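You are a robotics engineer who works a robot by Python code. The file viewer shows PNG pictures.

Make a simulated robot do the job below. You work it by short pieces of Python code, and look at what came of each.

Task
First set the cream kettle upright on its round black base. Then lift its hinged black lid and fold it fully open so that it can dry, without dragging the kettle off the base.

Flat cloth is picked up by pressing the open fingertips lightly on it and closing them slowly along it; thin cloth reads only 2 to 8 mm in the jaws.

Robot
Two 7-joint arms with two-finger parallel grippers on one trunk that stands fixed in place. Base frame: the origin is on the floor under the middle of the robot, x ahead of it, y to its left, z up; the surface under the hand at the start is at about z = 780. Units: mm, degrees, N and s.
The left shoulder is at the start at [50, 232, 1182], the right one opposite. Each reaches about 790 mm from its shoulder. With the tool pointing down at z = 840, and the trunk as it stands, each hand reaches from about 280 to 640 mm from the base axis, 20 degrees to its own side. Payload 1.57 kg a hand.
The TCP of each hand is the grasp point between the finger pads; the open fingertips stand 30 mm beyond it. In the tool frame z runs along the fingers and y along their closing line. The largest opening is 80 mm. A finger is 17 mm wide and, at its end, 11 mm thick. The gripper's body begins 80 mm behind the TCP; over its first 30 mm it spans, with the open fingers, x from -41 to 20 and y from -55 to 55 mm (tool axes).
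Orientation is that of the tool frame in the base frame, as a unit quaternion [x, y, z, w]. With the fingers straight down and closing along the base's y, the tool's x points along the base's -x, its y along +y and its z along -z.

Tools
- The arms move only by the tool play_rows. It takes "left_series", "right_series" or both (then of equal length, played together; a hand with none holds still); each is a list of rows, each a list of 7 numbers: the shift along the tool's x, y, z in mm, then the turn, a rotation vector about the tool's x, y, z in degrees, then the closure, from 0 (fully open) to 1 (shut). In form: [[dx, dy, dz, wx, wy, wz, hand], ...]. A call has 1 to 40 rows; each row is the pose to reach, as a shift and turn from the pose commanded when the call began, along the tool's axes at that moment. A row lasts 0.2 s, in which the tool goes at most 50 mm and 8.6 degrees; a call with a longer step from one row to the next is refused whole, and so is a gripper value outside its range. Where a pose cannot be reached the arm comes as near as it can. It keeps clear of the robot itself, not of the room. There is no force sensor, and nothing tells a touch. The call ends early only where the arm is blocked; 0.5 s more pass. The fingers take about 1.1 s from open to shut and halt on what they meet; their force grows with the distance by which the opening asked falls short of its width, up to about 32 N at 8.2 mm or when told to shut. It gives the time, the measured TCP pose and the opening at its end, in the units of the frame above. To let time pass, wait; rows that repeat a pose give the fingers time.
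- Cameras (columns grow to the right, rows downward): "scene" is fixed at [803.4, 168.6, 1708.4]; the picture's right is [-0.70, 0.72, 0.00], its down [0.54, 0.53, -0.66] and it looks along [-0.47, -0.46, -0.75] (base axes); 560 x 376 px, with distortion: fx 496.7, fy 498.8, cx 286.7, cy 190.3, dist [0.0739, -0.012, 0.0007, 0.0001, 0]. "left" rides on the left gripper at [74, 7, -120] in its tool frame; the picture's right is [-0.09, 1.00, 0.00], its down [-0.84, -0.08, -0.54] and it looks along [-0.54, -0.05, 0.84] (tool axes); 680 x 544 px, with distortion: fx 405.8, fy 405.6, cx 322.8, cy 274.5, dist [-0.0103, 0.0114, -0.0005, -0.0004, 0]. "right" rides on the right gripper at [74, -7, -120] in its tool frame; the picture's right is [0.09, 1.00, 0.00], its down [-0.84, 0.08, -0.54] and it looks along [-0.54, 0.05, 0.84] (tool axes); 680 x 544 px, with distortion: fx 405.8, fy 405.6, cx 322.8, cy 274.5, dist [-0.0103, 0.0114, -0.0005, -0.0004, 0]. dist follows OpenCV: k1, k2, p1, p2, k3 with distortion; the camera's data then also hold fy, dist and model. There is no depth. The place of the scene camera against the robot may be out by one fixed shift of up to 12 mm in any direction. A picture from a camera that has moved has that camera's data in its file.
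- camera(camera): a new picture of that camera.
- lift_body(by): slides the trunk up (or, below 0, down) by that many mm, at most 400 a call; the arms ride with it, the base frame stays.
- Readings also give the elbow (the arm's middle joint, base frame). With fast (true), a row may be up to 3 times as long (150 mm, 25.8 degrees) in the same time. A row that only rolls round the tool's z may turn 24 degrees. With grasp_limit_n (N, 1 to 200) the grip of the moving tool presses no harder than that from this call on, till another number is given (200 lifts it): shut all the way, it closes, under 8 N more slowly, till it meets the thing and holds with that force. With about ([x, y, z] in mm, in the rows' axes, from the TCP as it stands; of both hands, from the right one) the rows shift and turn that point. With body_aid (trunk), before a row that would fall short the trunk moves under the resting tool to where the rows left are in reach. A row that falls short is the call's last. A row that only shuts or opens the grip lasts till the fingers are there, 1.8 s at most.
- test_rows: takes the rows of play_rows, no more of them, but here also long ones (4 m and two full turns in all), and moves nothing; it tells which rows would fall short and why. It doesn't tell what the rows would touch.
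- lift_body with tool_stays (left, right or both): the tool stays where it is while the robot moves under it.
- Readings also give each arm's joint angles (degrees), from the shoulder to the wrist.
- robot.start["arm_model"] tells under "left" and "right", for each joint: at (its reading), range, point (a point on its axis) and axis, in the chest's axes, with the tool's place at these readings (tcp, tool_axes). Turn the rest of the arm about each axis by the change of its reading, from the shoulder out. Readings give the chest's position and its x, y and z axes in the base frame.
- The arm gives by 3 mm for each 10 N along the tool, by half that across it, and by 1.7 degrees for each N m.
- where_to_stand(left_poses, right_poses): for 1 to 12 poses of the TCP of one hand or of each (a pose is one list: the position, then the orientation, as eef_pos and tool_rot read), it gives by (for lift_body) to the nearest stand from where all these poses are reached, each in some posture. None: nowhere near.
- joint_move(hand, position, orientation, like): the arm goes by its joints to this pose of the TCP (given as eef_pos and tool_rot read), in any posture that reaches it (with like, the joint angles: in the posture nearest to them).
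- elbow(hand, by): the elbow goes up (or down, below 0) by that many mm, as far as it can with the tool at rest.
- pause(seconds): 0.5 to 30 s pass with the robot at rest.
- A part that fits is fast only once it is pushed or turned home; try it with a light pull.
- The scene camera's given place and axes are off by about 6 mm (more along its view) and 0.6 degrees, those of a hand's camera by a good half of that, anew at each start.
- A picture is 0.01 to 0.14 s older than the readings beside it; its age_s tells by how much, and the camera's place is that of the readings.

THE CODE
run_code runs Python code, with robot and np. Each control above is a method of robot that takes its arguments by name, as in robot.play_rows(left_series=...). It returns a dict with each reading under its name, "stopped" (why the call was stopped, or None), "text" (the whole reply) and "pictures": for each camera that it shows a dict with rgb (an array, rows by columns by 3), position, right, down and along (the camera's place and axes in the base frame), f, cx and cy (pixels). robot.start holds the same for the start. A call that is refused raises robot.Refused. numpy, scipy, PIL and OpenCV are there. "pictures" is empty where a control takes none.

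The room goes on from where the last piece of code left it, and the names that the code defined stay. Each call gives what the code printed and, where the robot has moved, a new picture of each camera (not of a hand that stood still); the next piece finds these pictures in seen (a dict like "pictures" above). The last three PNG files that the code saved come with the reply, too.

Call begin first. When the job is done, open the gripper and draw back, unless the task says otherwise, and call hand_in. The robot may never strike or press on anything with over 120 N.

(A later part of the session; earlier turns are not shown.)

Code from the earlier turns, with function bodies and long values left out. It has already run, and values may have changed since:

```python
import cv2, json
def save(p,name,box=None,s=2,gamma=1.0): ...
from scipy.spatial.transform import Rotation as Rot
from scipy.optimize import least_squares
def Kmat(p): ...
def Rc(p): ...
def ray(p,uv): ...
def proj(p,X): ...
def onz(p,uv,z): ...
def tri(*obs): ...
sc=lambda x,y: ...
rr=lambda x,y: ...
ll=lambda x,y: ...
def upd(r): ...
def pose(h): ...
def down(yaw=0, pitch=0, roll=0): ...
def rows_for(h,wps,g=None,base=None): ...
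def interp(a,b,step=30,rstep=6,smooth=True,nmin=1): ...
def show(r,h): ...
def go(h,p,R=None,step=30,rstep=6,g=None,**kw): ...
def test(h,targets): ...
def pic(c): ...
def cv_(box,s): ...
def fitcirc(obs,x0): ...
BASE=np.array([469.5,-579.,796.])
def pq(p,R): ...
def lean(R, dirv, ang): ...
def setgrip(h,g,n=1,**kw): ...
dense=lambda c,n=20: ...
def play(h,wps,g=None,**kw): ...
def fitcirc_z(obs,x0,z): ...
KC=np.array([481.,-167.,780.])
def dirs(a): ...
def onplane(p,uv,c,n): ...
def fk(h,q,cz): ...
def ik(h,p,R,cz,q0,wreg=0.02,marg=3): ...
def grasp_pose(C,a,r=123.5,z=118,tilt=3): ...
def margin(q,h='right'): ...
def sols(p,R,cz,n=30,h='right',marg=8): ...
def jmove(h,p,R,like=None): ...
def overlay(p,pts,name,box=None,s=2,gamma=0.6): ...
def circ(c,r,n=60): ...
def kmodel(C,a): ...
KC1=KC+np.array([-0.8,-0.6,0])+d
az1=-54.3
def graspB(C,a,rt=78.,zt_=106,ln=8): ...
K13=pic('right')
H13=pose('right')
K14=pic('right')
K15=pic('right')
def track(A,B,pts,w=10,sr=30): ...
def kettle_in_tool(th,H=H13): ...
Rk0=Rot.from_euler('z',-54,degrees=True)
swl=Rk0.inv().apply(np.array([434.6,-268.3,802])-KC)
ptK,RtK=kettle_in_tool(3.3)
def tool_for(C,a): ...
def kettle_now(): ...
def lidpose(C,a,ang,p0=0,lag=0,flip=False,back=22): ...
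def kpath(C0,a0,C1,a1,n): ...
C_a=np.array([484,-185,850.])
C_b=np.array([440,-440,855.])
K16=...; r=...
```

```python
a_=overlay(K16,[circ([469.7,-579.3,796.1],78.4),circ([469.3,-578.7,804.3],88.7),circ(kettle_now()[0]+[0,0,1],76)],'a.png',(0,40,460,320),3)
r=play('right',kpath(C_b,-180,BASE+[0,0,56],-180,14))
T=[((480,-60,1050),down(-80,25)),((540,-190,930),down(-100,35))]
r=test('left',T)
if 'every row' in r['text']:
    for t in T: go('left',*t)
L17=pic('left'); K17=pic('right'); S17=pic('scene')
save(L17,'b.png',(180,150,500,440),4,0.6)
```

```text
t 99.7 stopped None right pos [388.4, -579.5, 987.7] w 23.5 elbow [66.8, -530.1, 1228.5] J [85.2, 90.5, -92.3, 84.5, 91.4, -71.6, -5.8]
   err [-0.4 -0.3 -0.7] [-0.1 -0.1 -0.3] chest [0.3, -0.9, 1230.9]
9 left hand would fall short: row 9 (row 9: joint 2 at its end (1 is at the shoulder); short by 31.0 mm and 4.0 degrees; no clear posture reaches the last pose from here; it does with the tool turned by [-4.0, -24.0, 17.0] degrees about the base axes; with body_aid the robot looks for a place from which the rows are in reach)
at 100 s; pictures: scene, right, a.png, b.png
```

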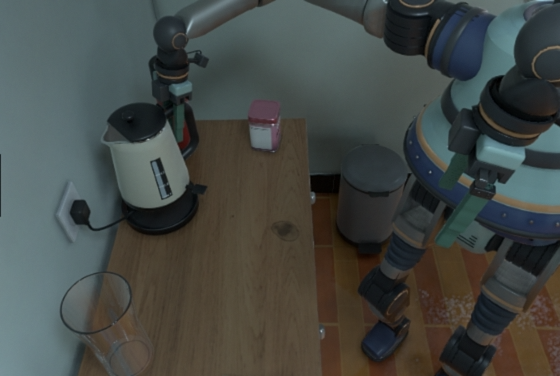

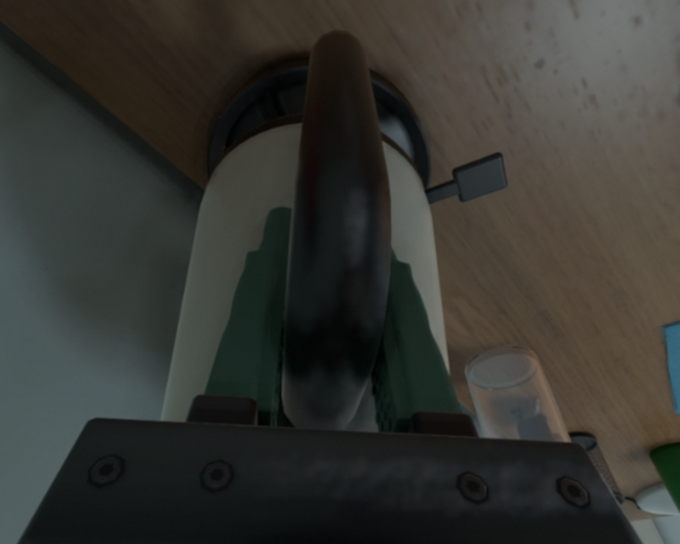

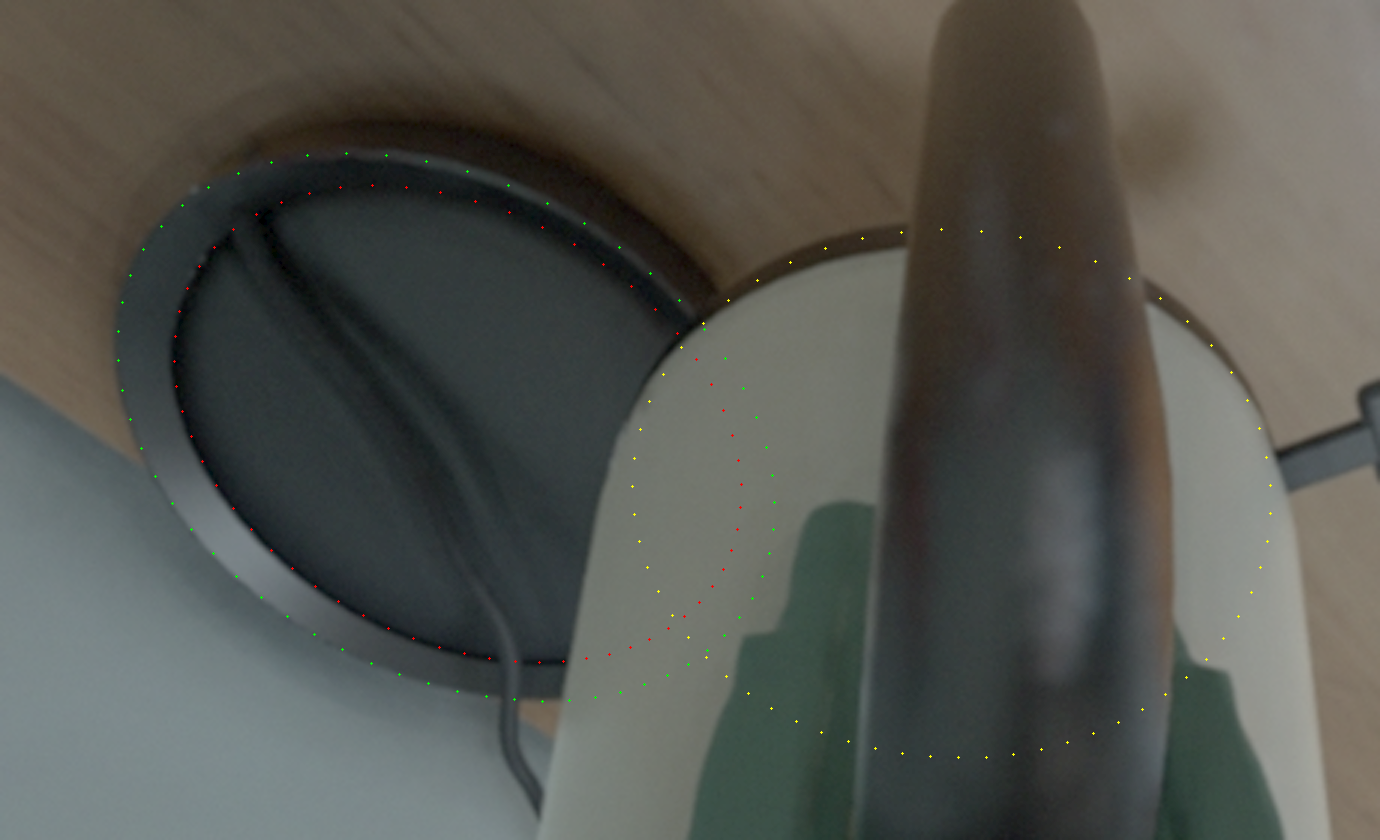

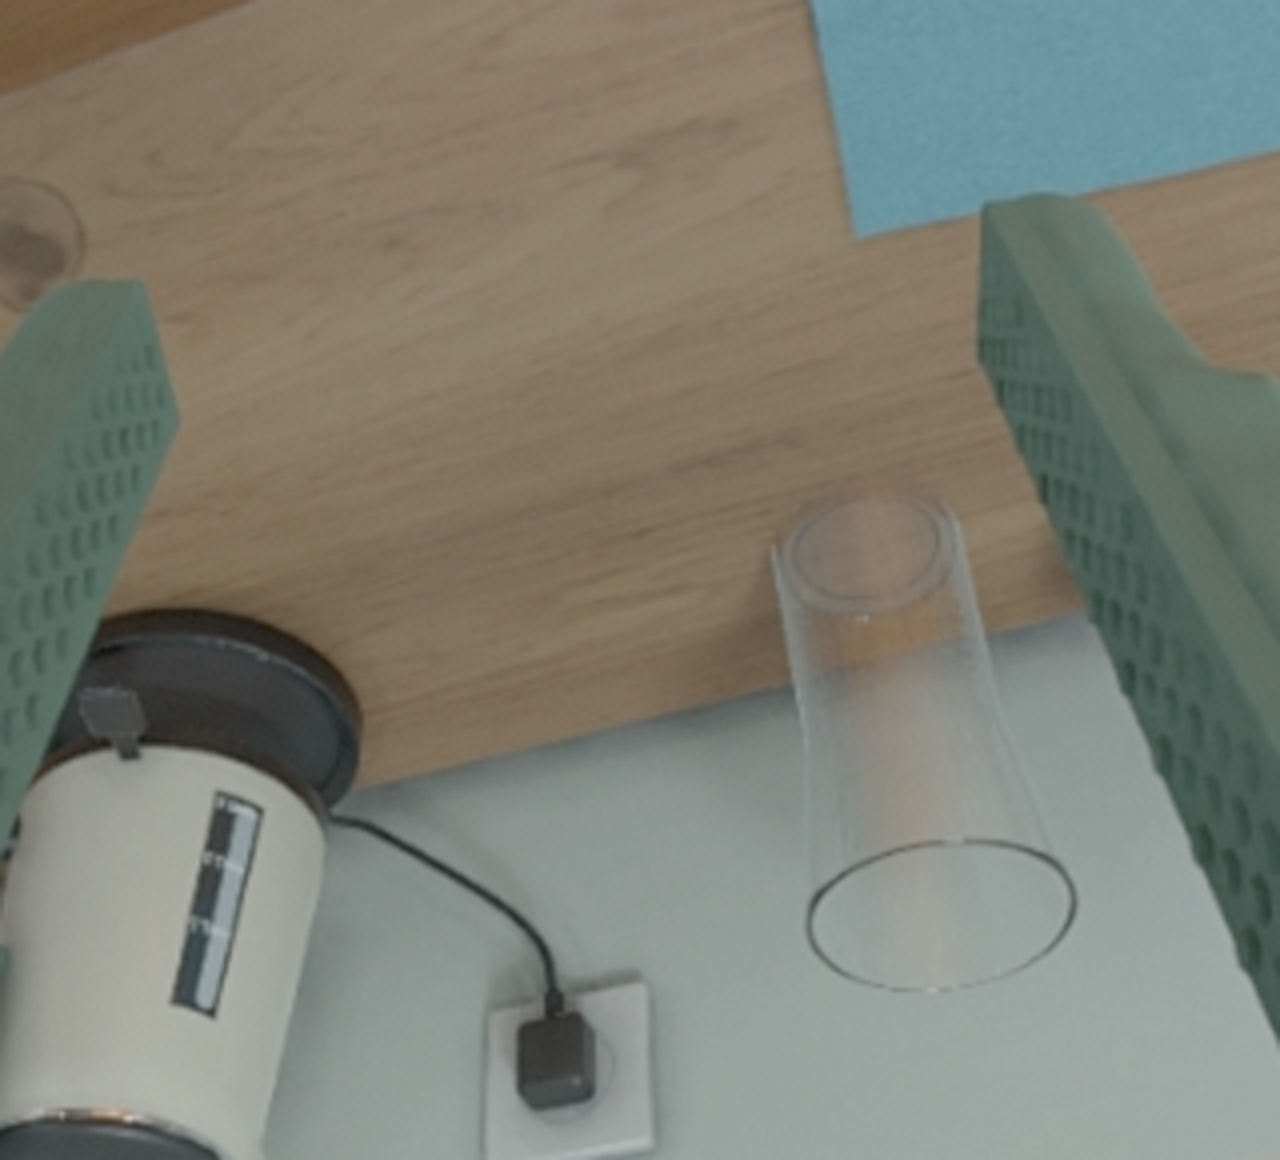

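```python
for T in ([((460,-20,1050),down(-80,25)),((480,-140,900),down(-88,38))],[((460,-20,1050),down(-80,25)),((470,-100,900),down(-86,38))]):
    r=test('left',T)
    if 'every row' in r['text']:
        for t in T: go('left',*t)
        break
L17=pic('left')
r=go('right',*tool_for(BASE+[0,0,22],-180),step=6)
L18=pic('left'); K18=pic('right'); print(kettle_now())
save(np.hstack([L17['rgb'][200:430,200:460],L18['rgb'][200:430,200:460]])[::-1,::-1],'a.png',None,3,0.6)
overlay(K18,[circ([469.7,-579.3,796.1],78.4),circ([469.3,-578.7,804.3],88.7),circ(kettle_now()[0]+[0,0,1],76)],'b.png',(150,20,530,260),3.5)
```

```text
9 every row is in reach
t 103.3 stopped None left pos [461.8, -20.4, 1050.3] w 80.1 elbow [327.9, 329.2, 1228.8] J [88.1, 22.8, -86.5, 92.7, 92.9, -68.4, -11.1]
   err [ 1.8 -0.4  0.3] [ 0.2 -0.2 -0.1] chest [0.6, -1.5, 1235.8]
t 105.5 stopped None left pos [481.9, -138.9, 900.8] w 80.1 elbow [321.3, 225.1, 1121.6] J [66.8, 2.5, -87.3, 61.7, 91.3, -48.0, -38.1]
   err [1.9 1.1 0.8] [-0.1 -0.1 -0.2] chest [1.4, -0.9, 1235.5]
t 107.5 stopped None right pos [388.5, -580.1, 953.5] w 23.5 elbow [79.3, -525.5, 1233.1] J [87.0, 88.7, -101.6, 82.3, 93.0, -64.6, -6.6]
   err [-0.3 -0.9 -0.9] [ 0.1  0.3 -0.1] chest [1.5, -0.9, 1235.4]
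(array([ 468.6, -579.9,  816.7]), array([179.9,   0.3,   0.1]))
at 108 s; pictures: scene, right, left, a.png, b.png
```

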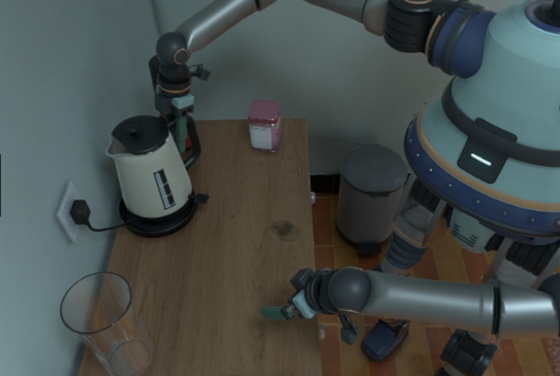

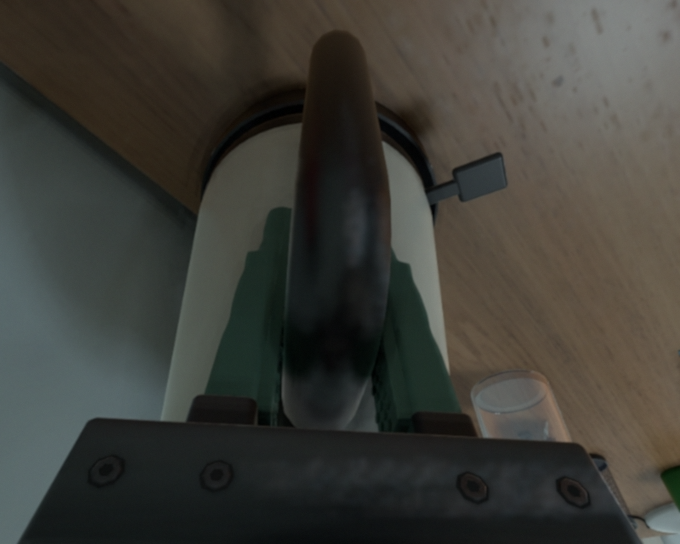

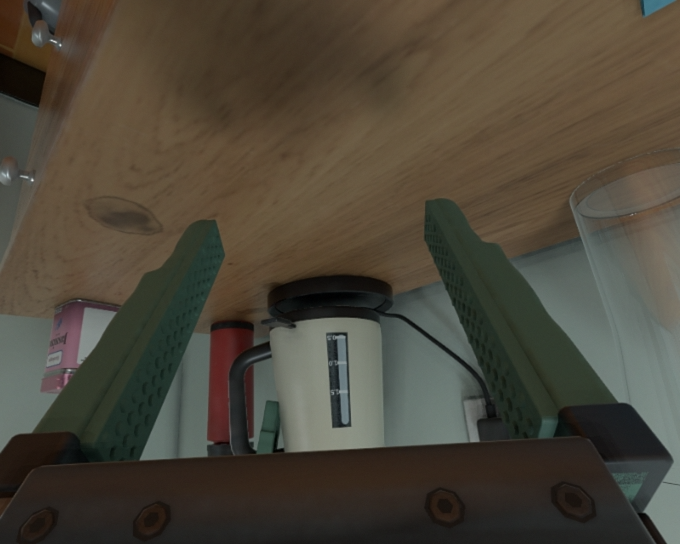

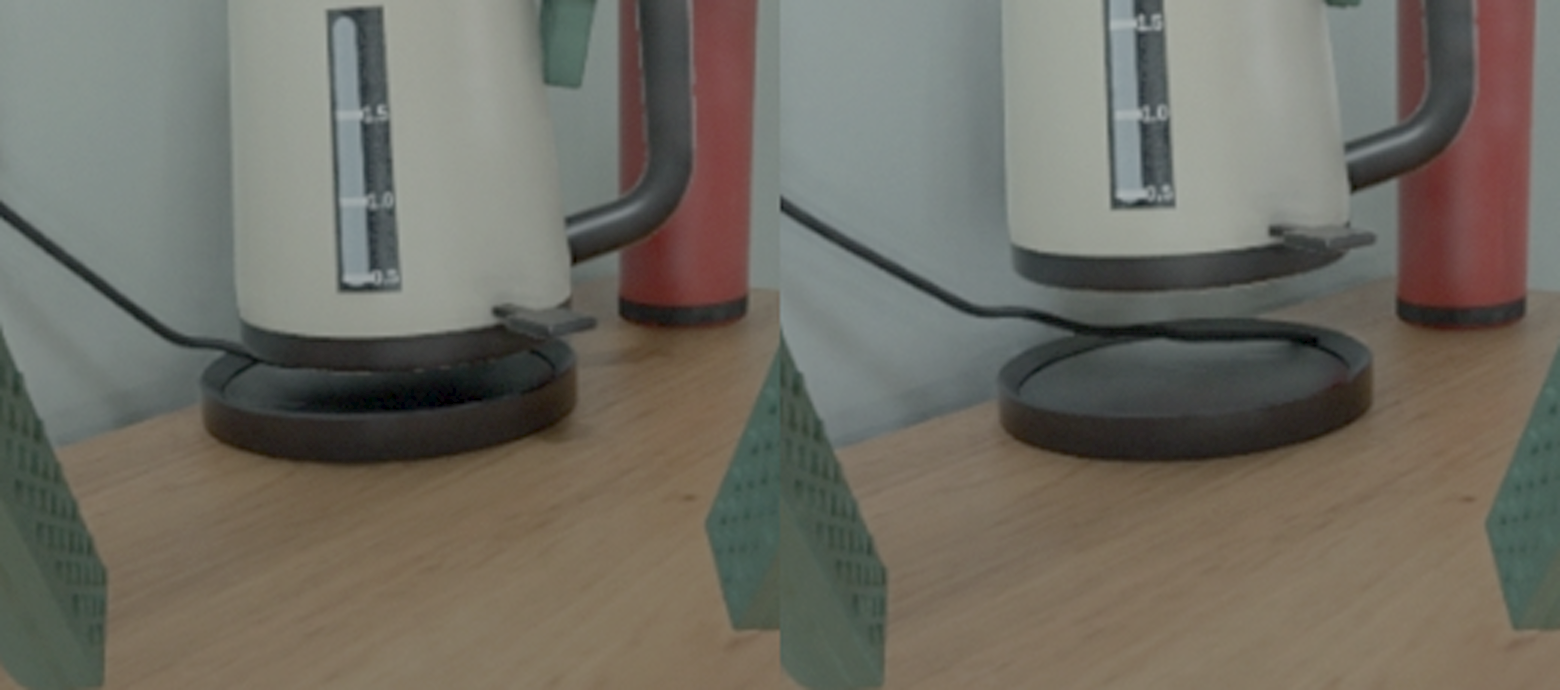

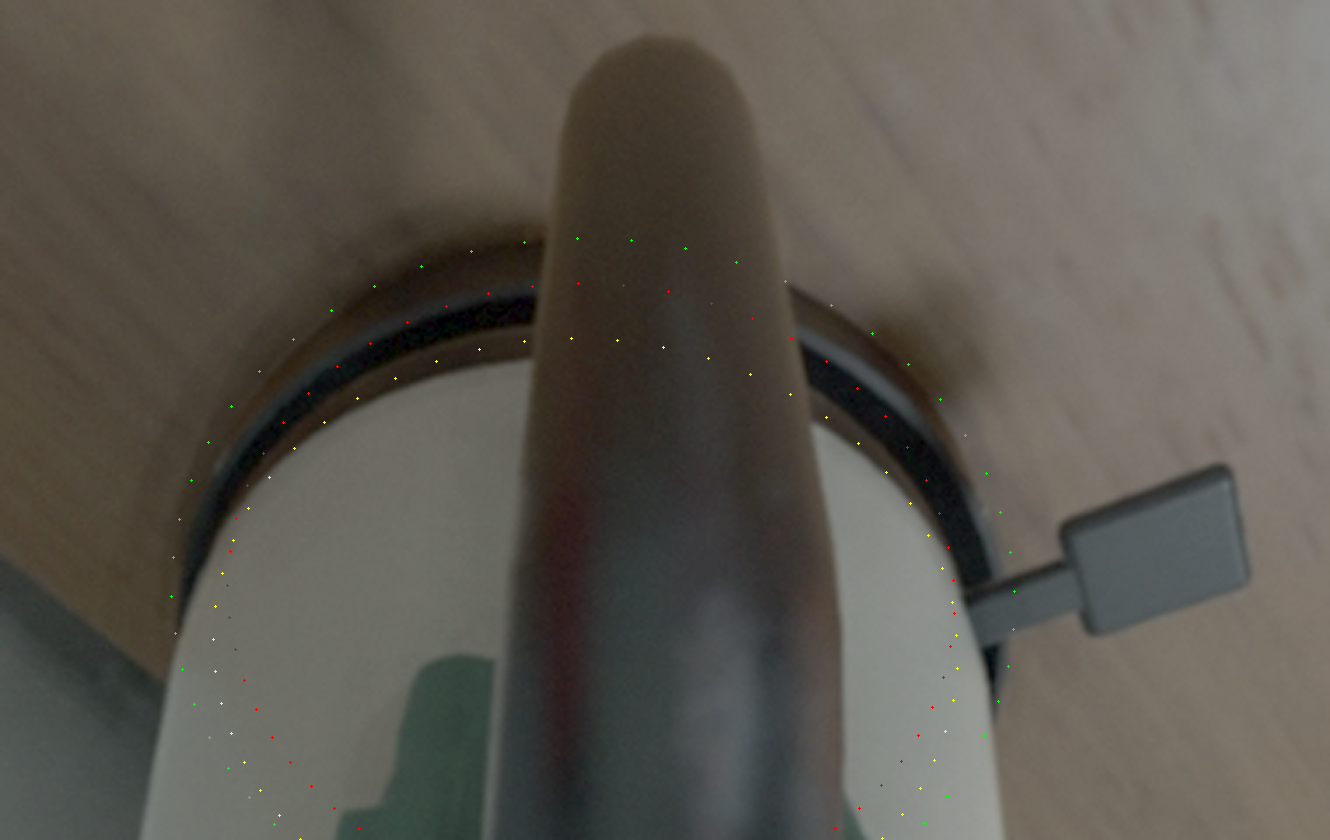

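```python
g=cv_((150,20),3.5)
pts=[g(*q) for q in [(520,281),(420,303),(330,347),(260,410),(215,475),(820,330),(890,372),(950,440),(985,510),(1003,580)]]
s=least_squares(lambda x:[np.hypot(*(onz(K18,u_,804.3)[:2]-x))-88.7 for u_ in pts],[470,-579]); print(s.x,s.fun)
S18=pic('scene')
print(track(L17,L18,[(272,292),(390,292),(330,277)],w=7,sr=10))
save(np.hstack([S17['rgb'][140:260,60:220],S18['rgb'][140:260,60:220]]),'a.png',None,5,0.6)
save(np.hstack([L17['rgb'][260:440,250:520][::-1,::-1],L18['rgb'][260:440,250:520][::-1,::-1]]),'b.png',None,3,0.5)
```

```text
[ 475.  -577.6] [-0.7 -0.2  0.2 -0.1 -0.1  0.2  1.   0.5 -0.4 -0.9]
[[ 6.3 -1.1  0.9]
 [ 5.3 -1.3  1. ]
 [10.  -1.1  1. ]]
at 108 s; pictures: a.png, b.png
```

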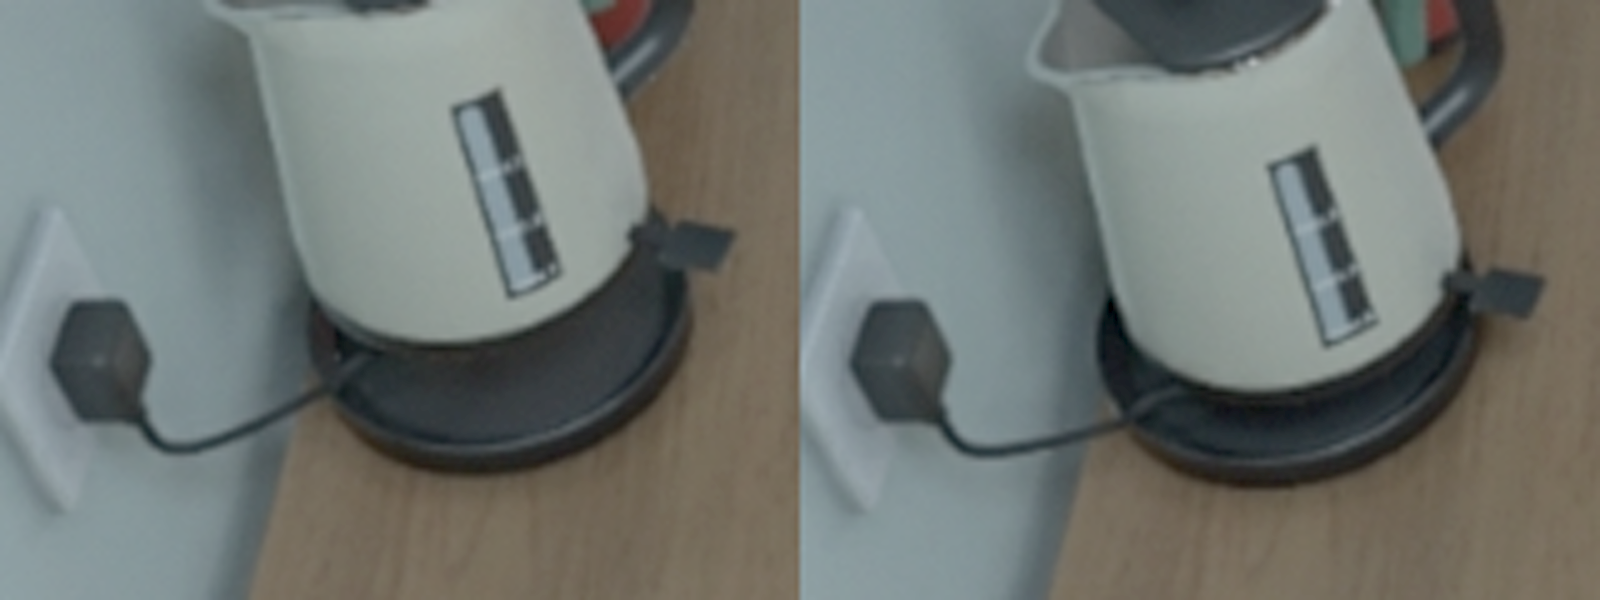

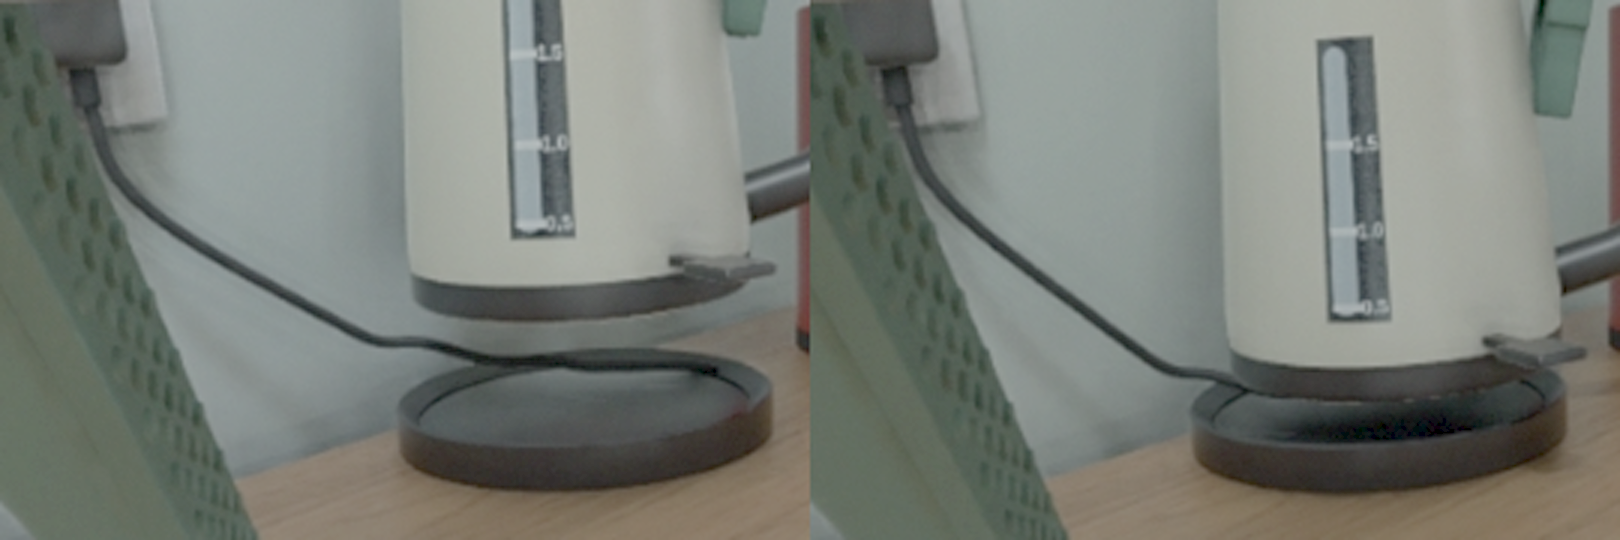

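```python
def look(tag=None):
    global Kx,Lx,Sx
    Kx=pic('right'); Lx=pic('left'); Sx=pic('scene'); print(kettle_now())
    print('base shift in left view',track(L17,Lx,[(272,288),(390,288)],w=6,sr=25).ravel())
    save(Lx['rgb'][255:400,240:480][::-1,::-1],'a.png',None,6,0.5)
    save(Kx,'b.png',(170,60,530,260),4,0.5)
    save(Sx,'c.png',(60,140,230,260),6,0.55)
r=go('right',*tool_for([478,-577,808],-180),step=3)
look()
```

```text
t 109.1 stopped None right pos [397.3, -576.3, 944.9] w 23.5 elbow [84.9, -526.2, 1230.4] J [85.8, 86.7, -102.1, 80.8, 93.3, -62.8, -6.2]
   err [0.  0.9 0.5] [-0.   0.2 -0.1] chest [1.2, -0.8, 1235.5]
(array([ 477.6, -576.4,  808.3]), array([179.9,   0.2,  -0. ]))
base shift in left view [11.3 -1.9  1.  10.9 -2.9  1. ]
at 109 s; pictures: scene, right, a.png, b.png, c.png
```

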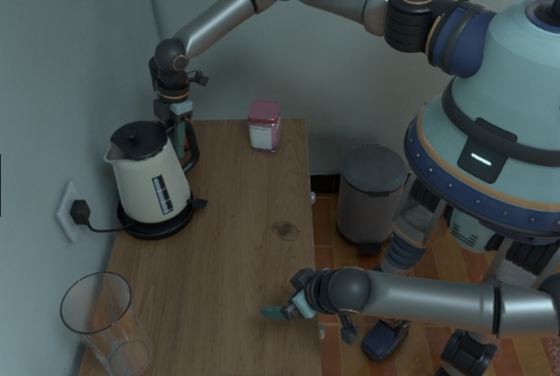

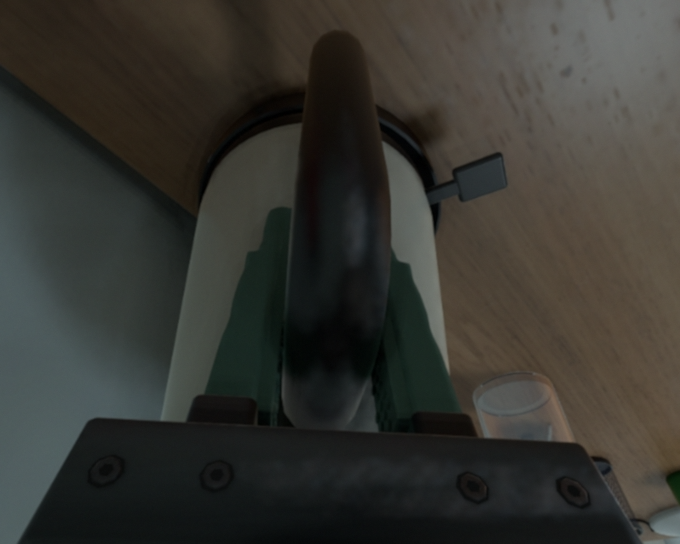

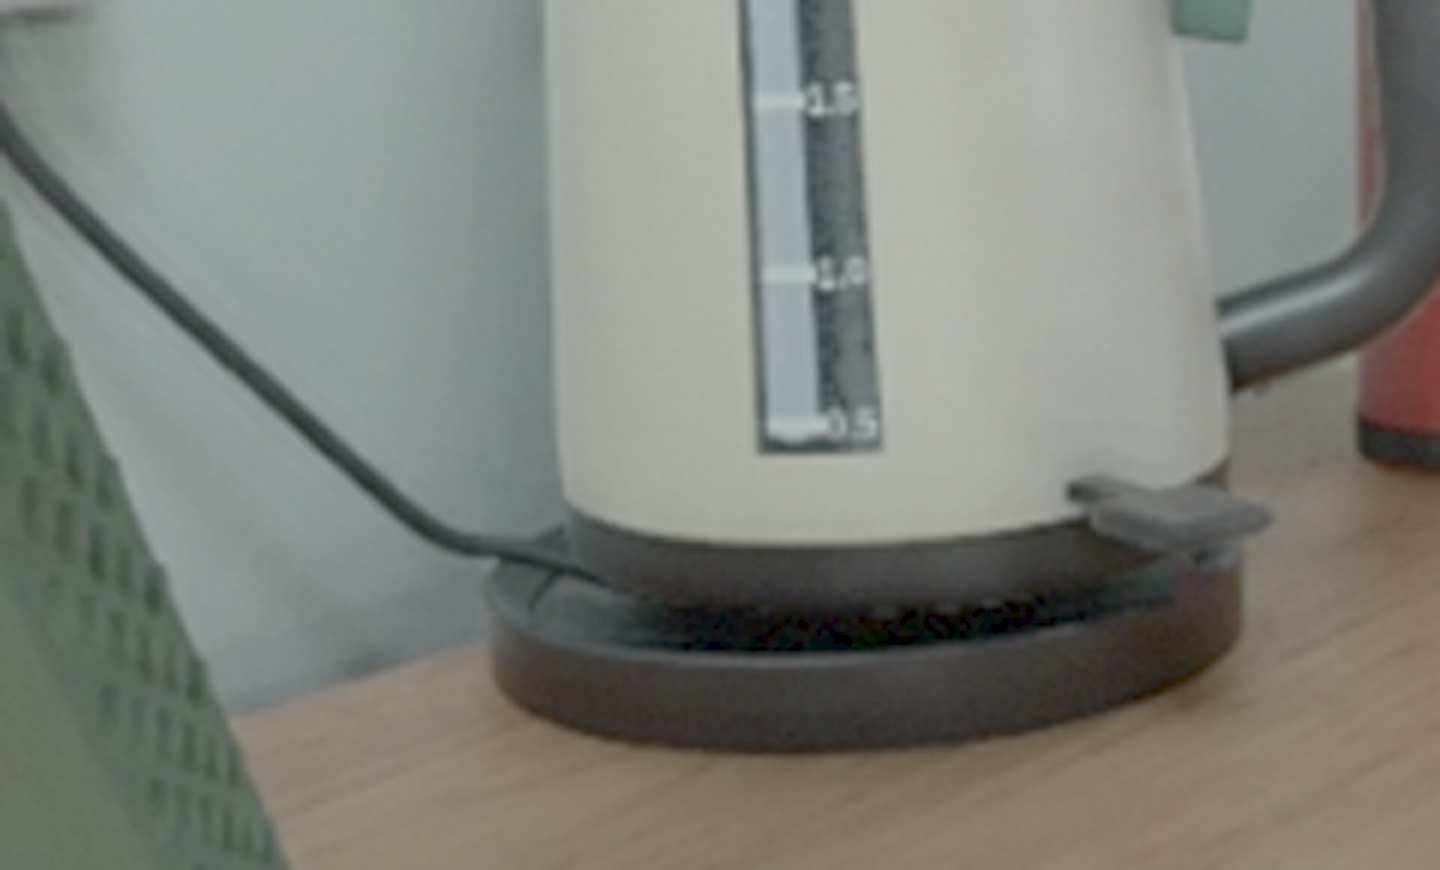

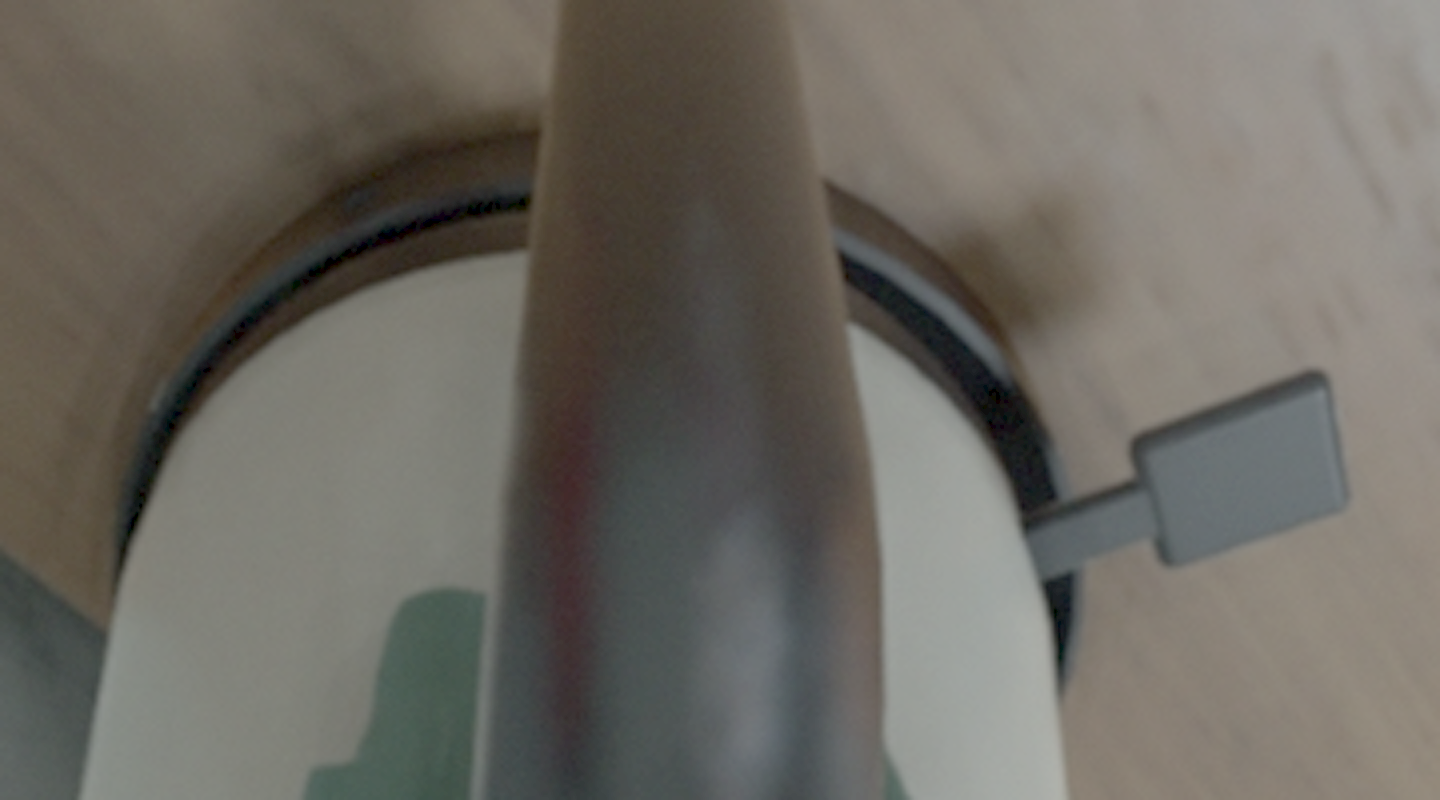

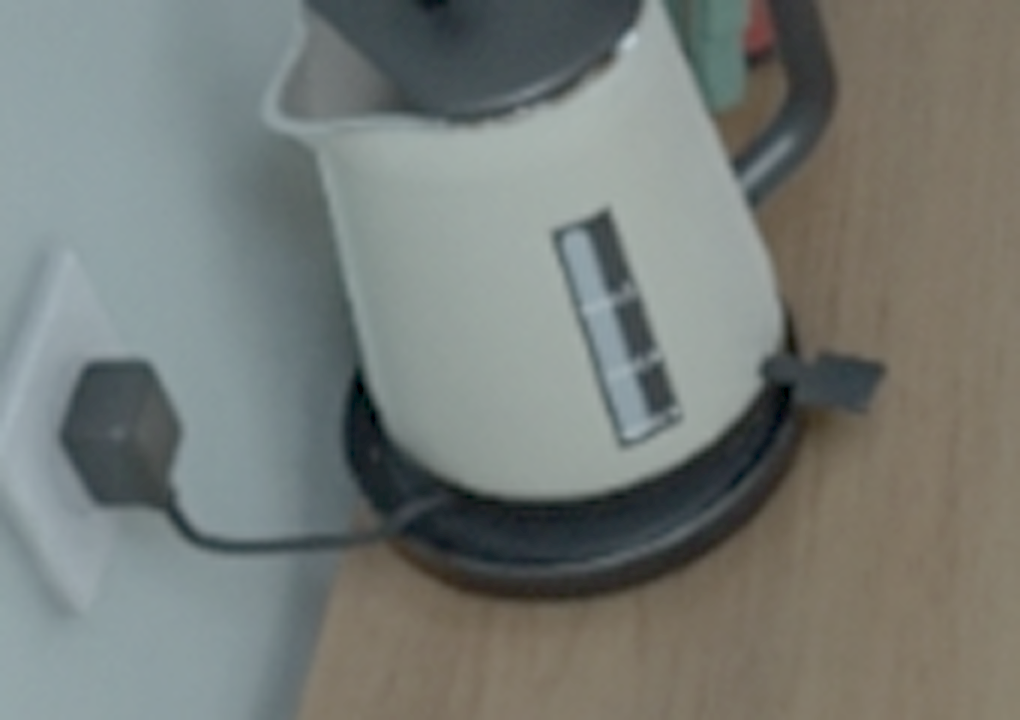

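```python
g=cv_((170,60),4)
def basefit(K,pts,x0=(480,-575)):
    s=least_squares(lambda x:[np.hypot(*(onz(K,u_,804.3)[:2]-x))-88.7 for u_ in pts],x0); print('base',s.x,s.fun); return s.x
bc=basefit(Kx,[g(*q) for q in [(510,180),(420,200),(320,245),(230,312),(160,400),(850,232),(930,280),(1000,355),(1055,450),(1082,580),(1075,660)]])
r=go('right',*tool_for([bc[0]+3,bc[1]+1,808],-180),step=3)
r=go('right',*tool_for([bc[0]+5,bc[1]+1.5,802],-180),step=2)
look()
```

```text
base [ 482.6 -574.1] [ 0.  -0.  -0.4 -0.5 -0.6  0.7  1.   0.1 -0.4 -0.8 -0.7]
t 110.4 stopped None right pos [404.1, -574.0, 944.0] w 23.5 elbow [92.0, -523.1, 1231.6] J [85.7, 85.3, -101.8, 79.9, 93.3, -63.2, -5.6]
   err [-0.8 -0.6 -0.4] [-0.   0.3 -0.1] chest [1.2, -0.8, 1235.5]
t 111.7 stopped None right pos [406.6, -573.7, 940.3] w 23.5 elbow [94.0, -525.6, 1226.8] J [85.0, 85.0, -102.1, 79.6, 93.5, -61.6, -5.6]
   err [-0.3 -0.8  1.9] [-0.2 -0.2 -0.2] chest [0.2, -0.7, 1236.8]
(array([ 487.7, -574.1,  804.1]), array([179.8,  -0.2,  -0.2]))
base shift in left view [17.8 -4.2  1.  15.6 -4.4  1. ]
at 112 s; pictures: scene, right, a.png, b.png, c.png
```

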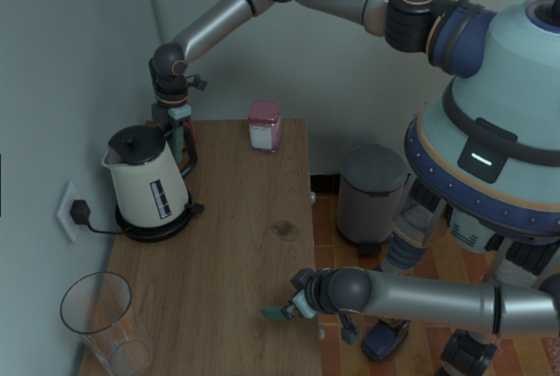

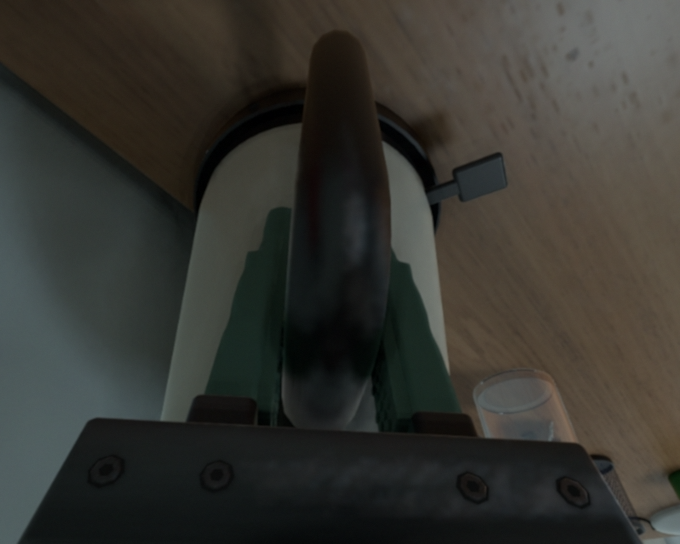

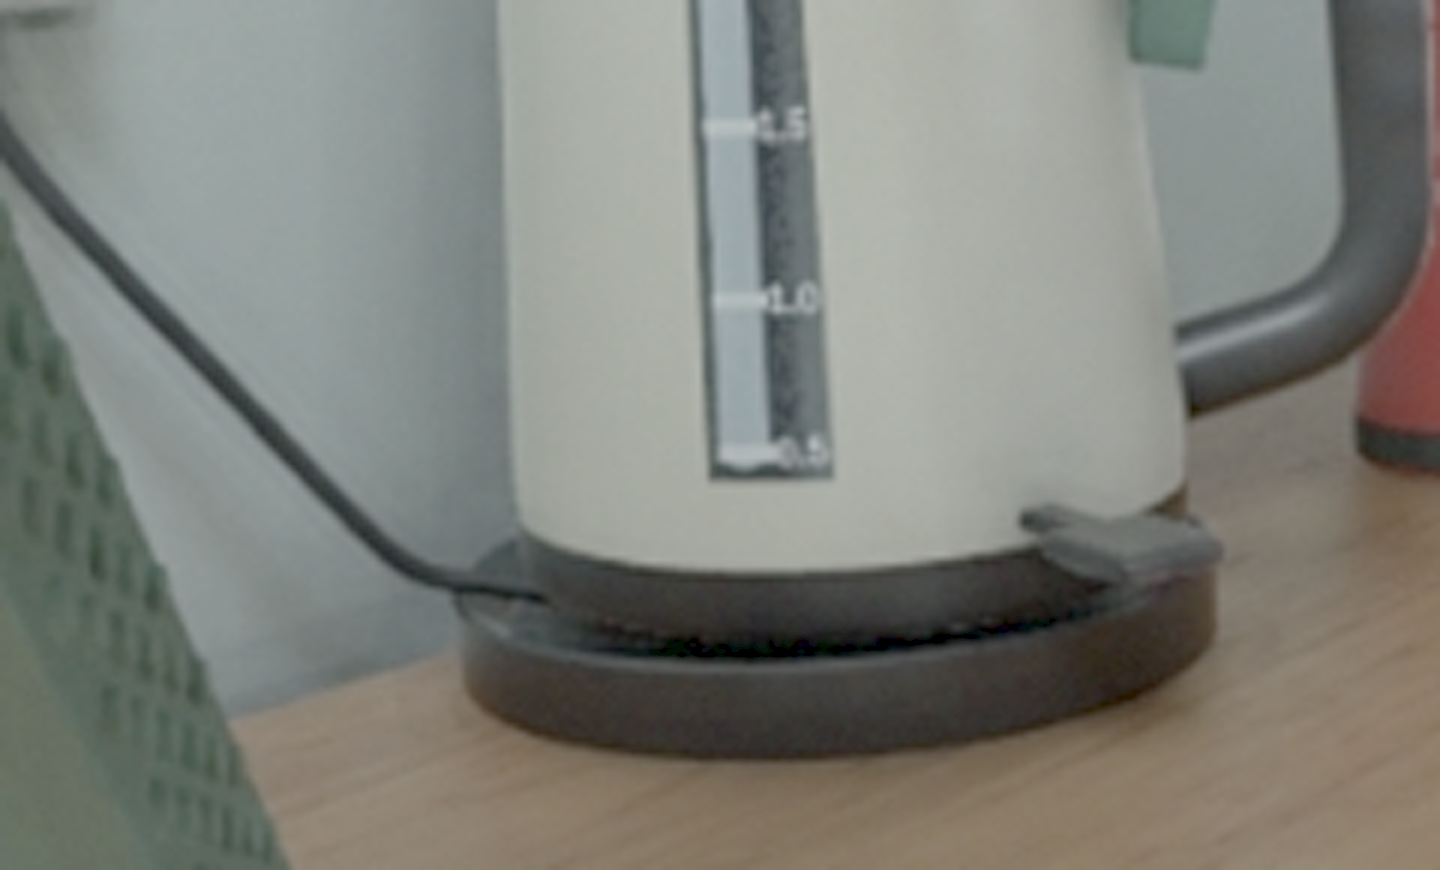

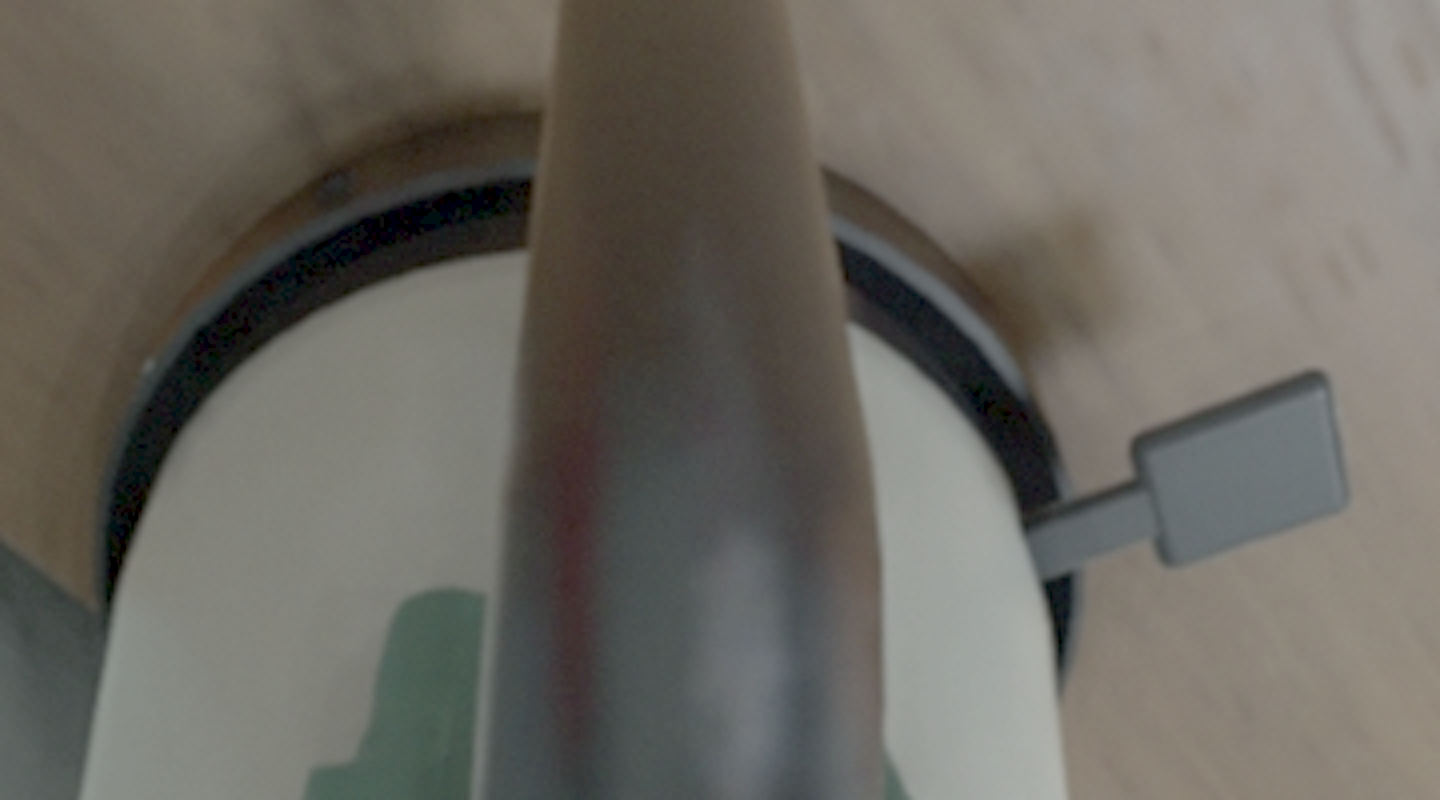

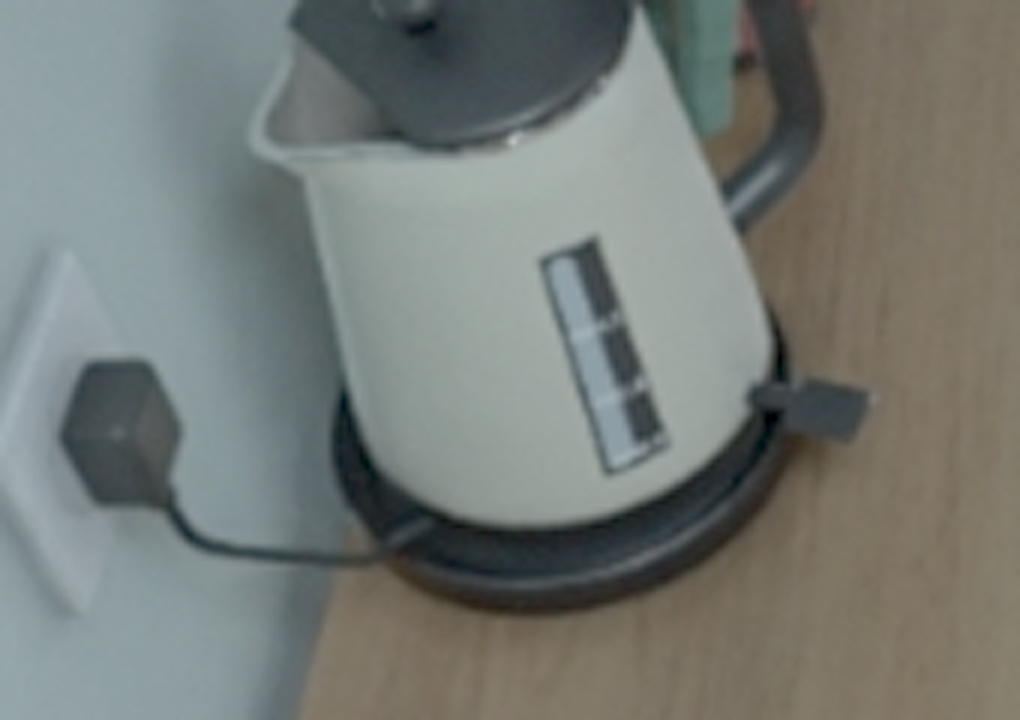

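```python
bc=basefit(Kx,[g(*q) for q in [(510,162),(420,180),(320,222),(220,300),(150,385),(105,490),(850,218),(930,270),(1000,350),(1055,450),(1082,580),(1075,660)]])
Kprev=Kx
r=go('right',*tool_for([bc[0]+3,bc[1]+1,797.5],-180),step=2)
look(); print(track(Kprev,Kx,[(480,177),(335,45)],w=24,sr=15))
```

```text
base [ 489.8 -571.7] [ 0.4  0.3 -0.1 -1.  -1.  -0.5  1.1  1.  -0.3 -1.  -1.  -0.7]
t 113.0 stopped None right pos [409.8, -571.3, 939.0] w 23.5 elbow [98.9, -522.2, 1227.0] J [84.4, 84.2, -102.1, 78.9, 93.7, -60.6, -5.7]
   err [-2.3 -0.4  5.1] [-0.3 -0.8 -0.2] chest [-0.1, -0.1, 1237.0]
(array([ 492.3, -572. ,  803.7]), array([179.8,  -0.8,  -0.3]))
base shift in left view [21.5 -5.4  1.  18.9 -5.8  1. ]
[[-0.1 -0.   1. ]
 [ 0.1 -0.1  1. ]]
at 113 s; pictures: scene, right, a.png, b.png, c.png
```

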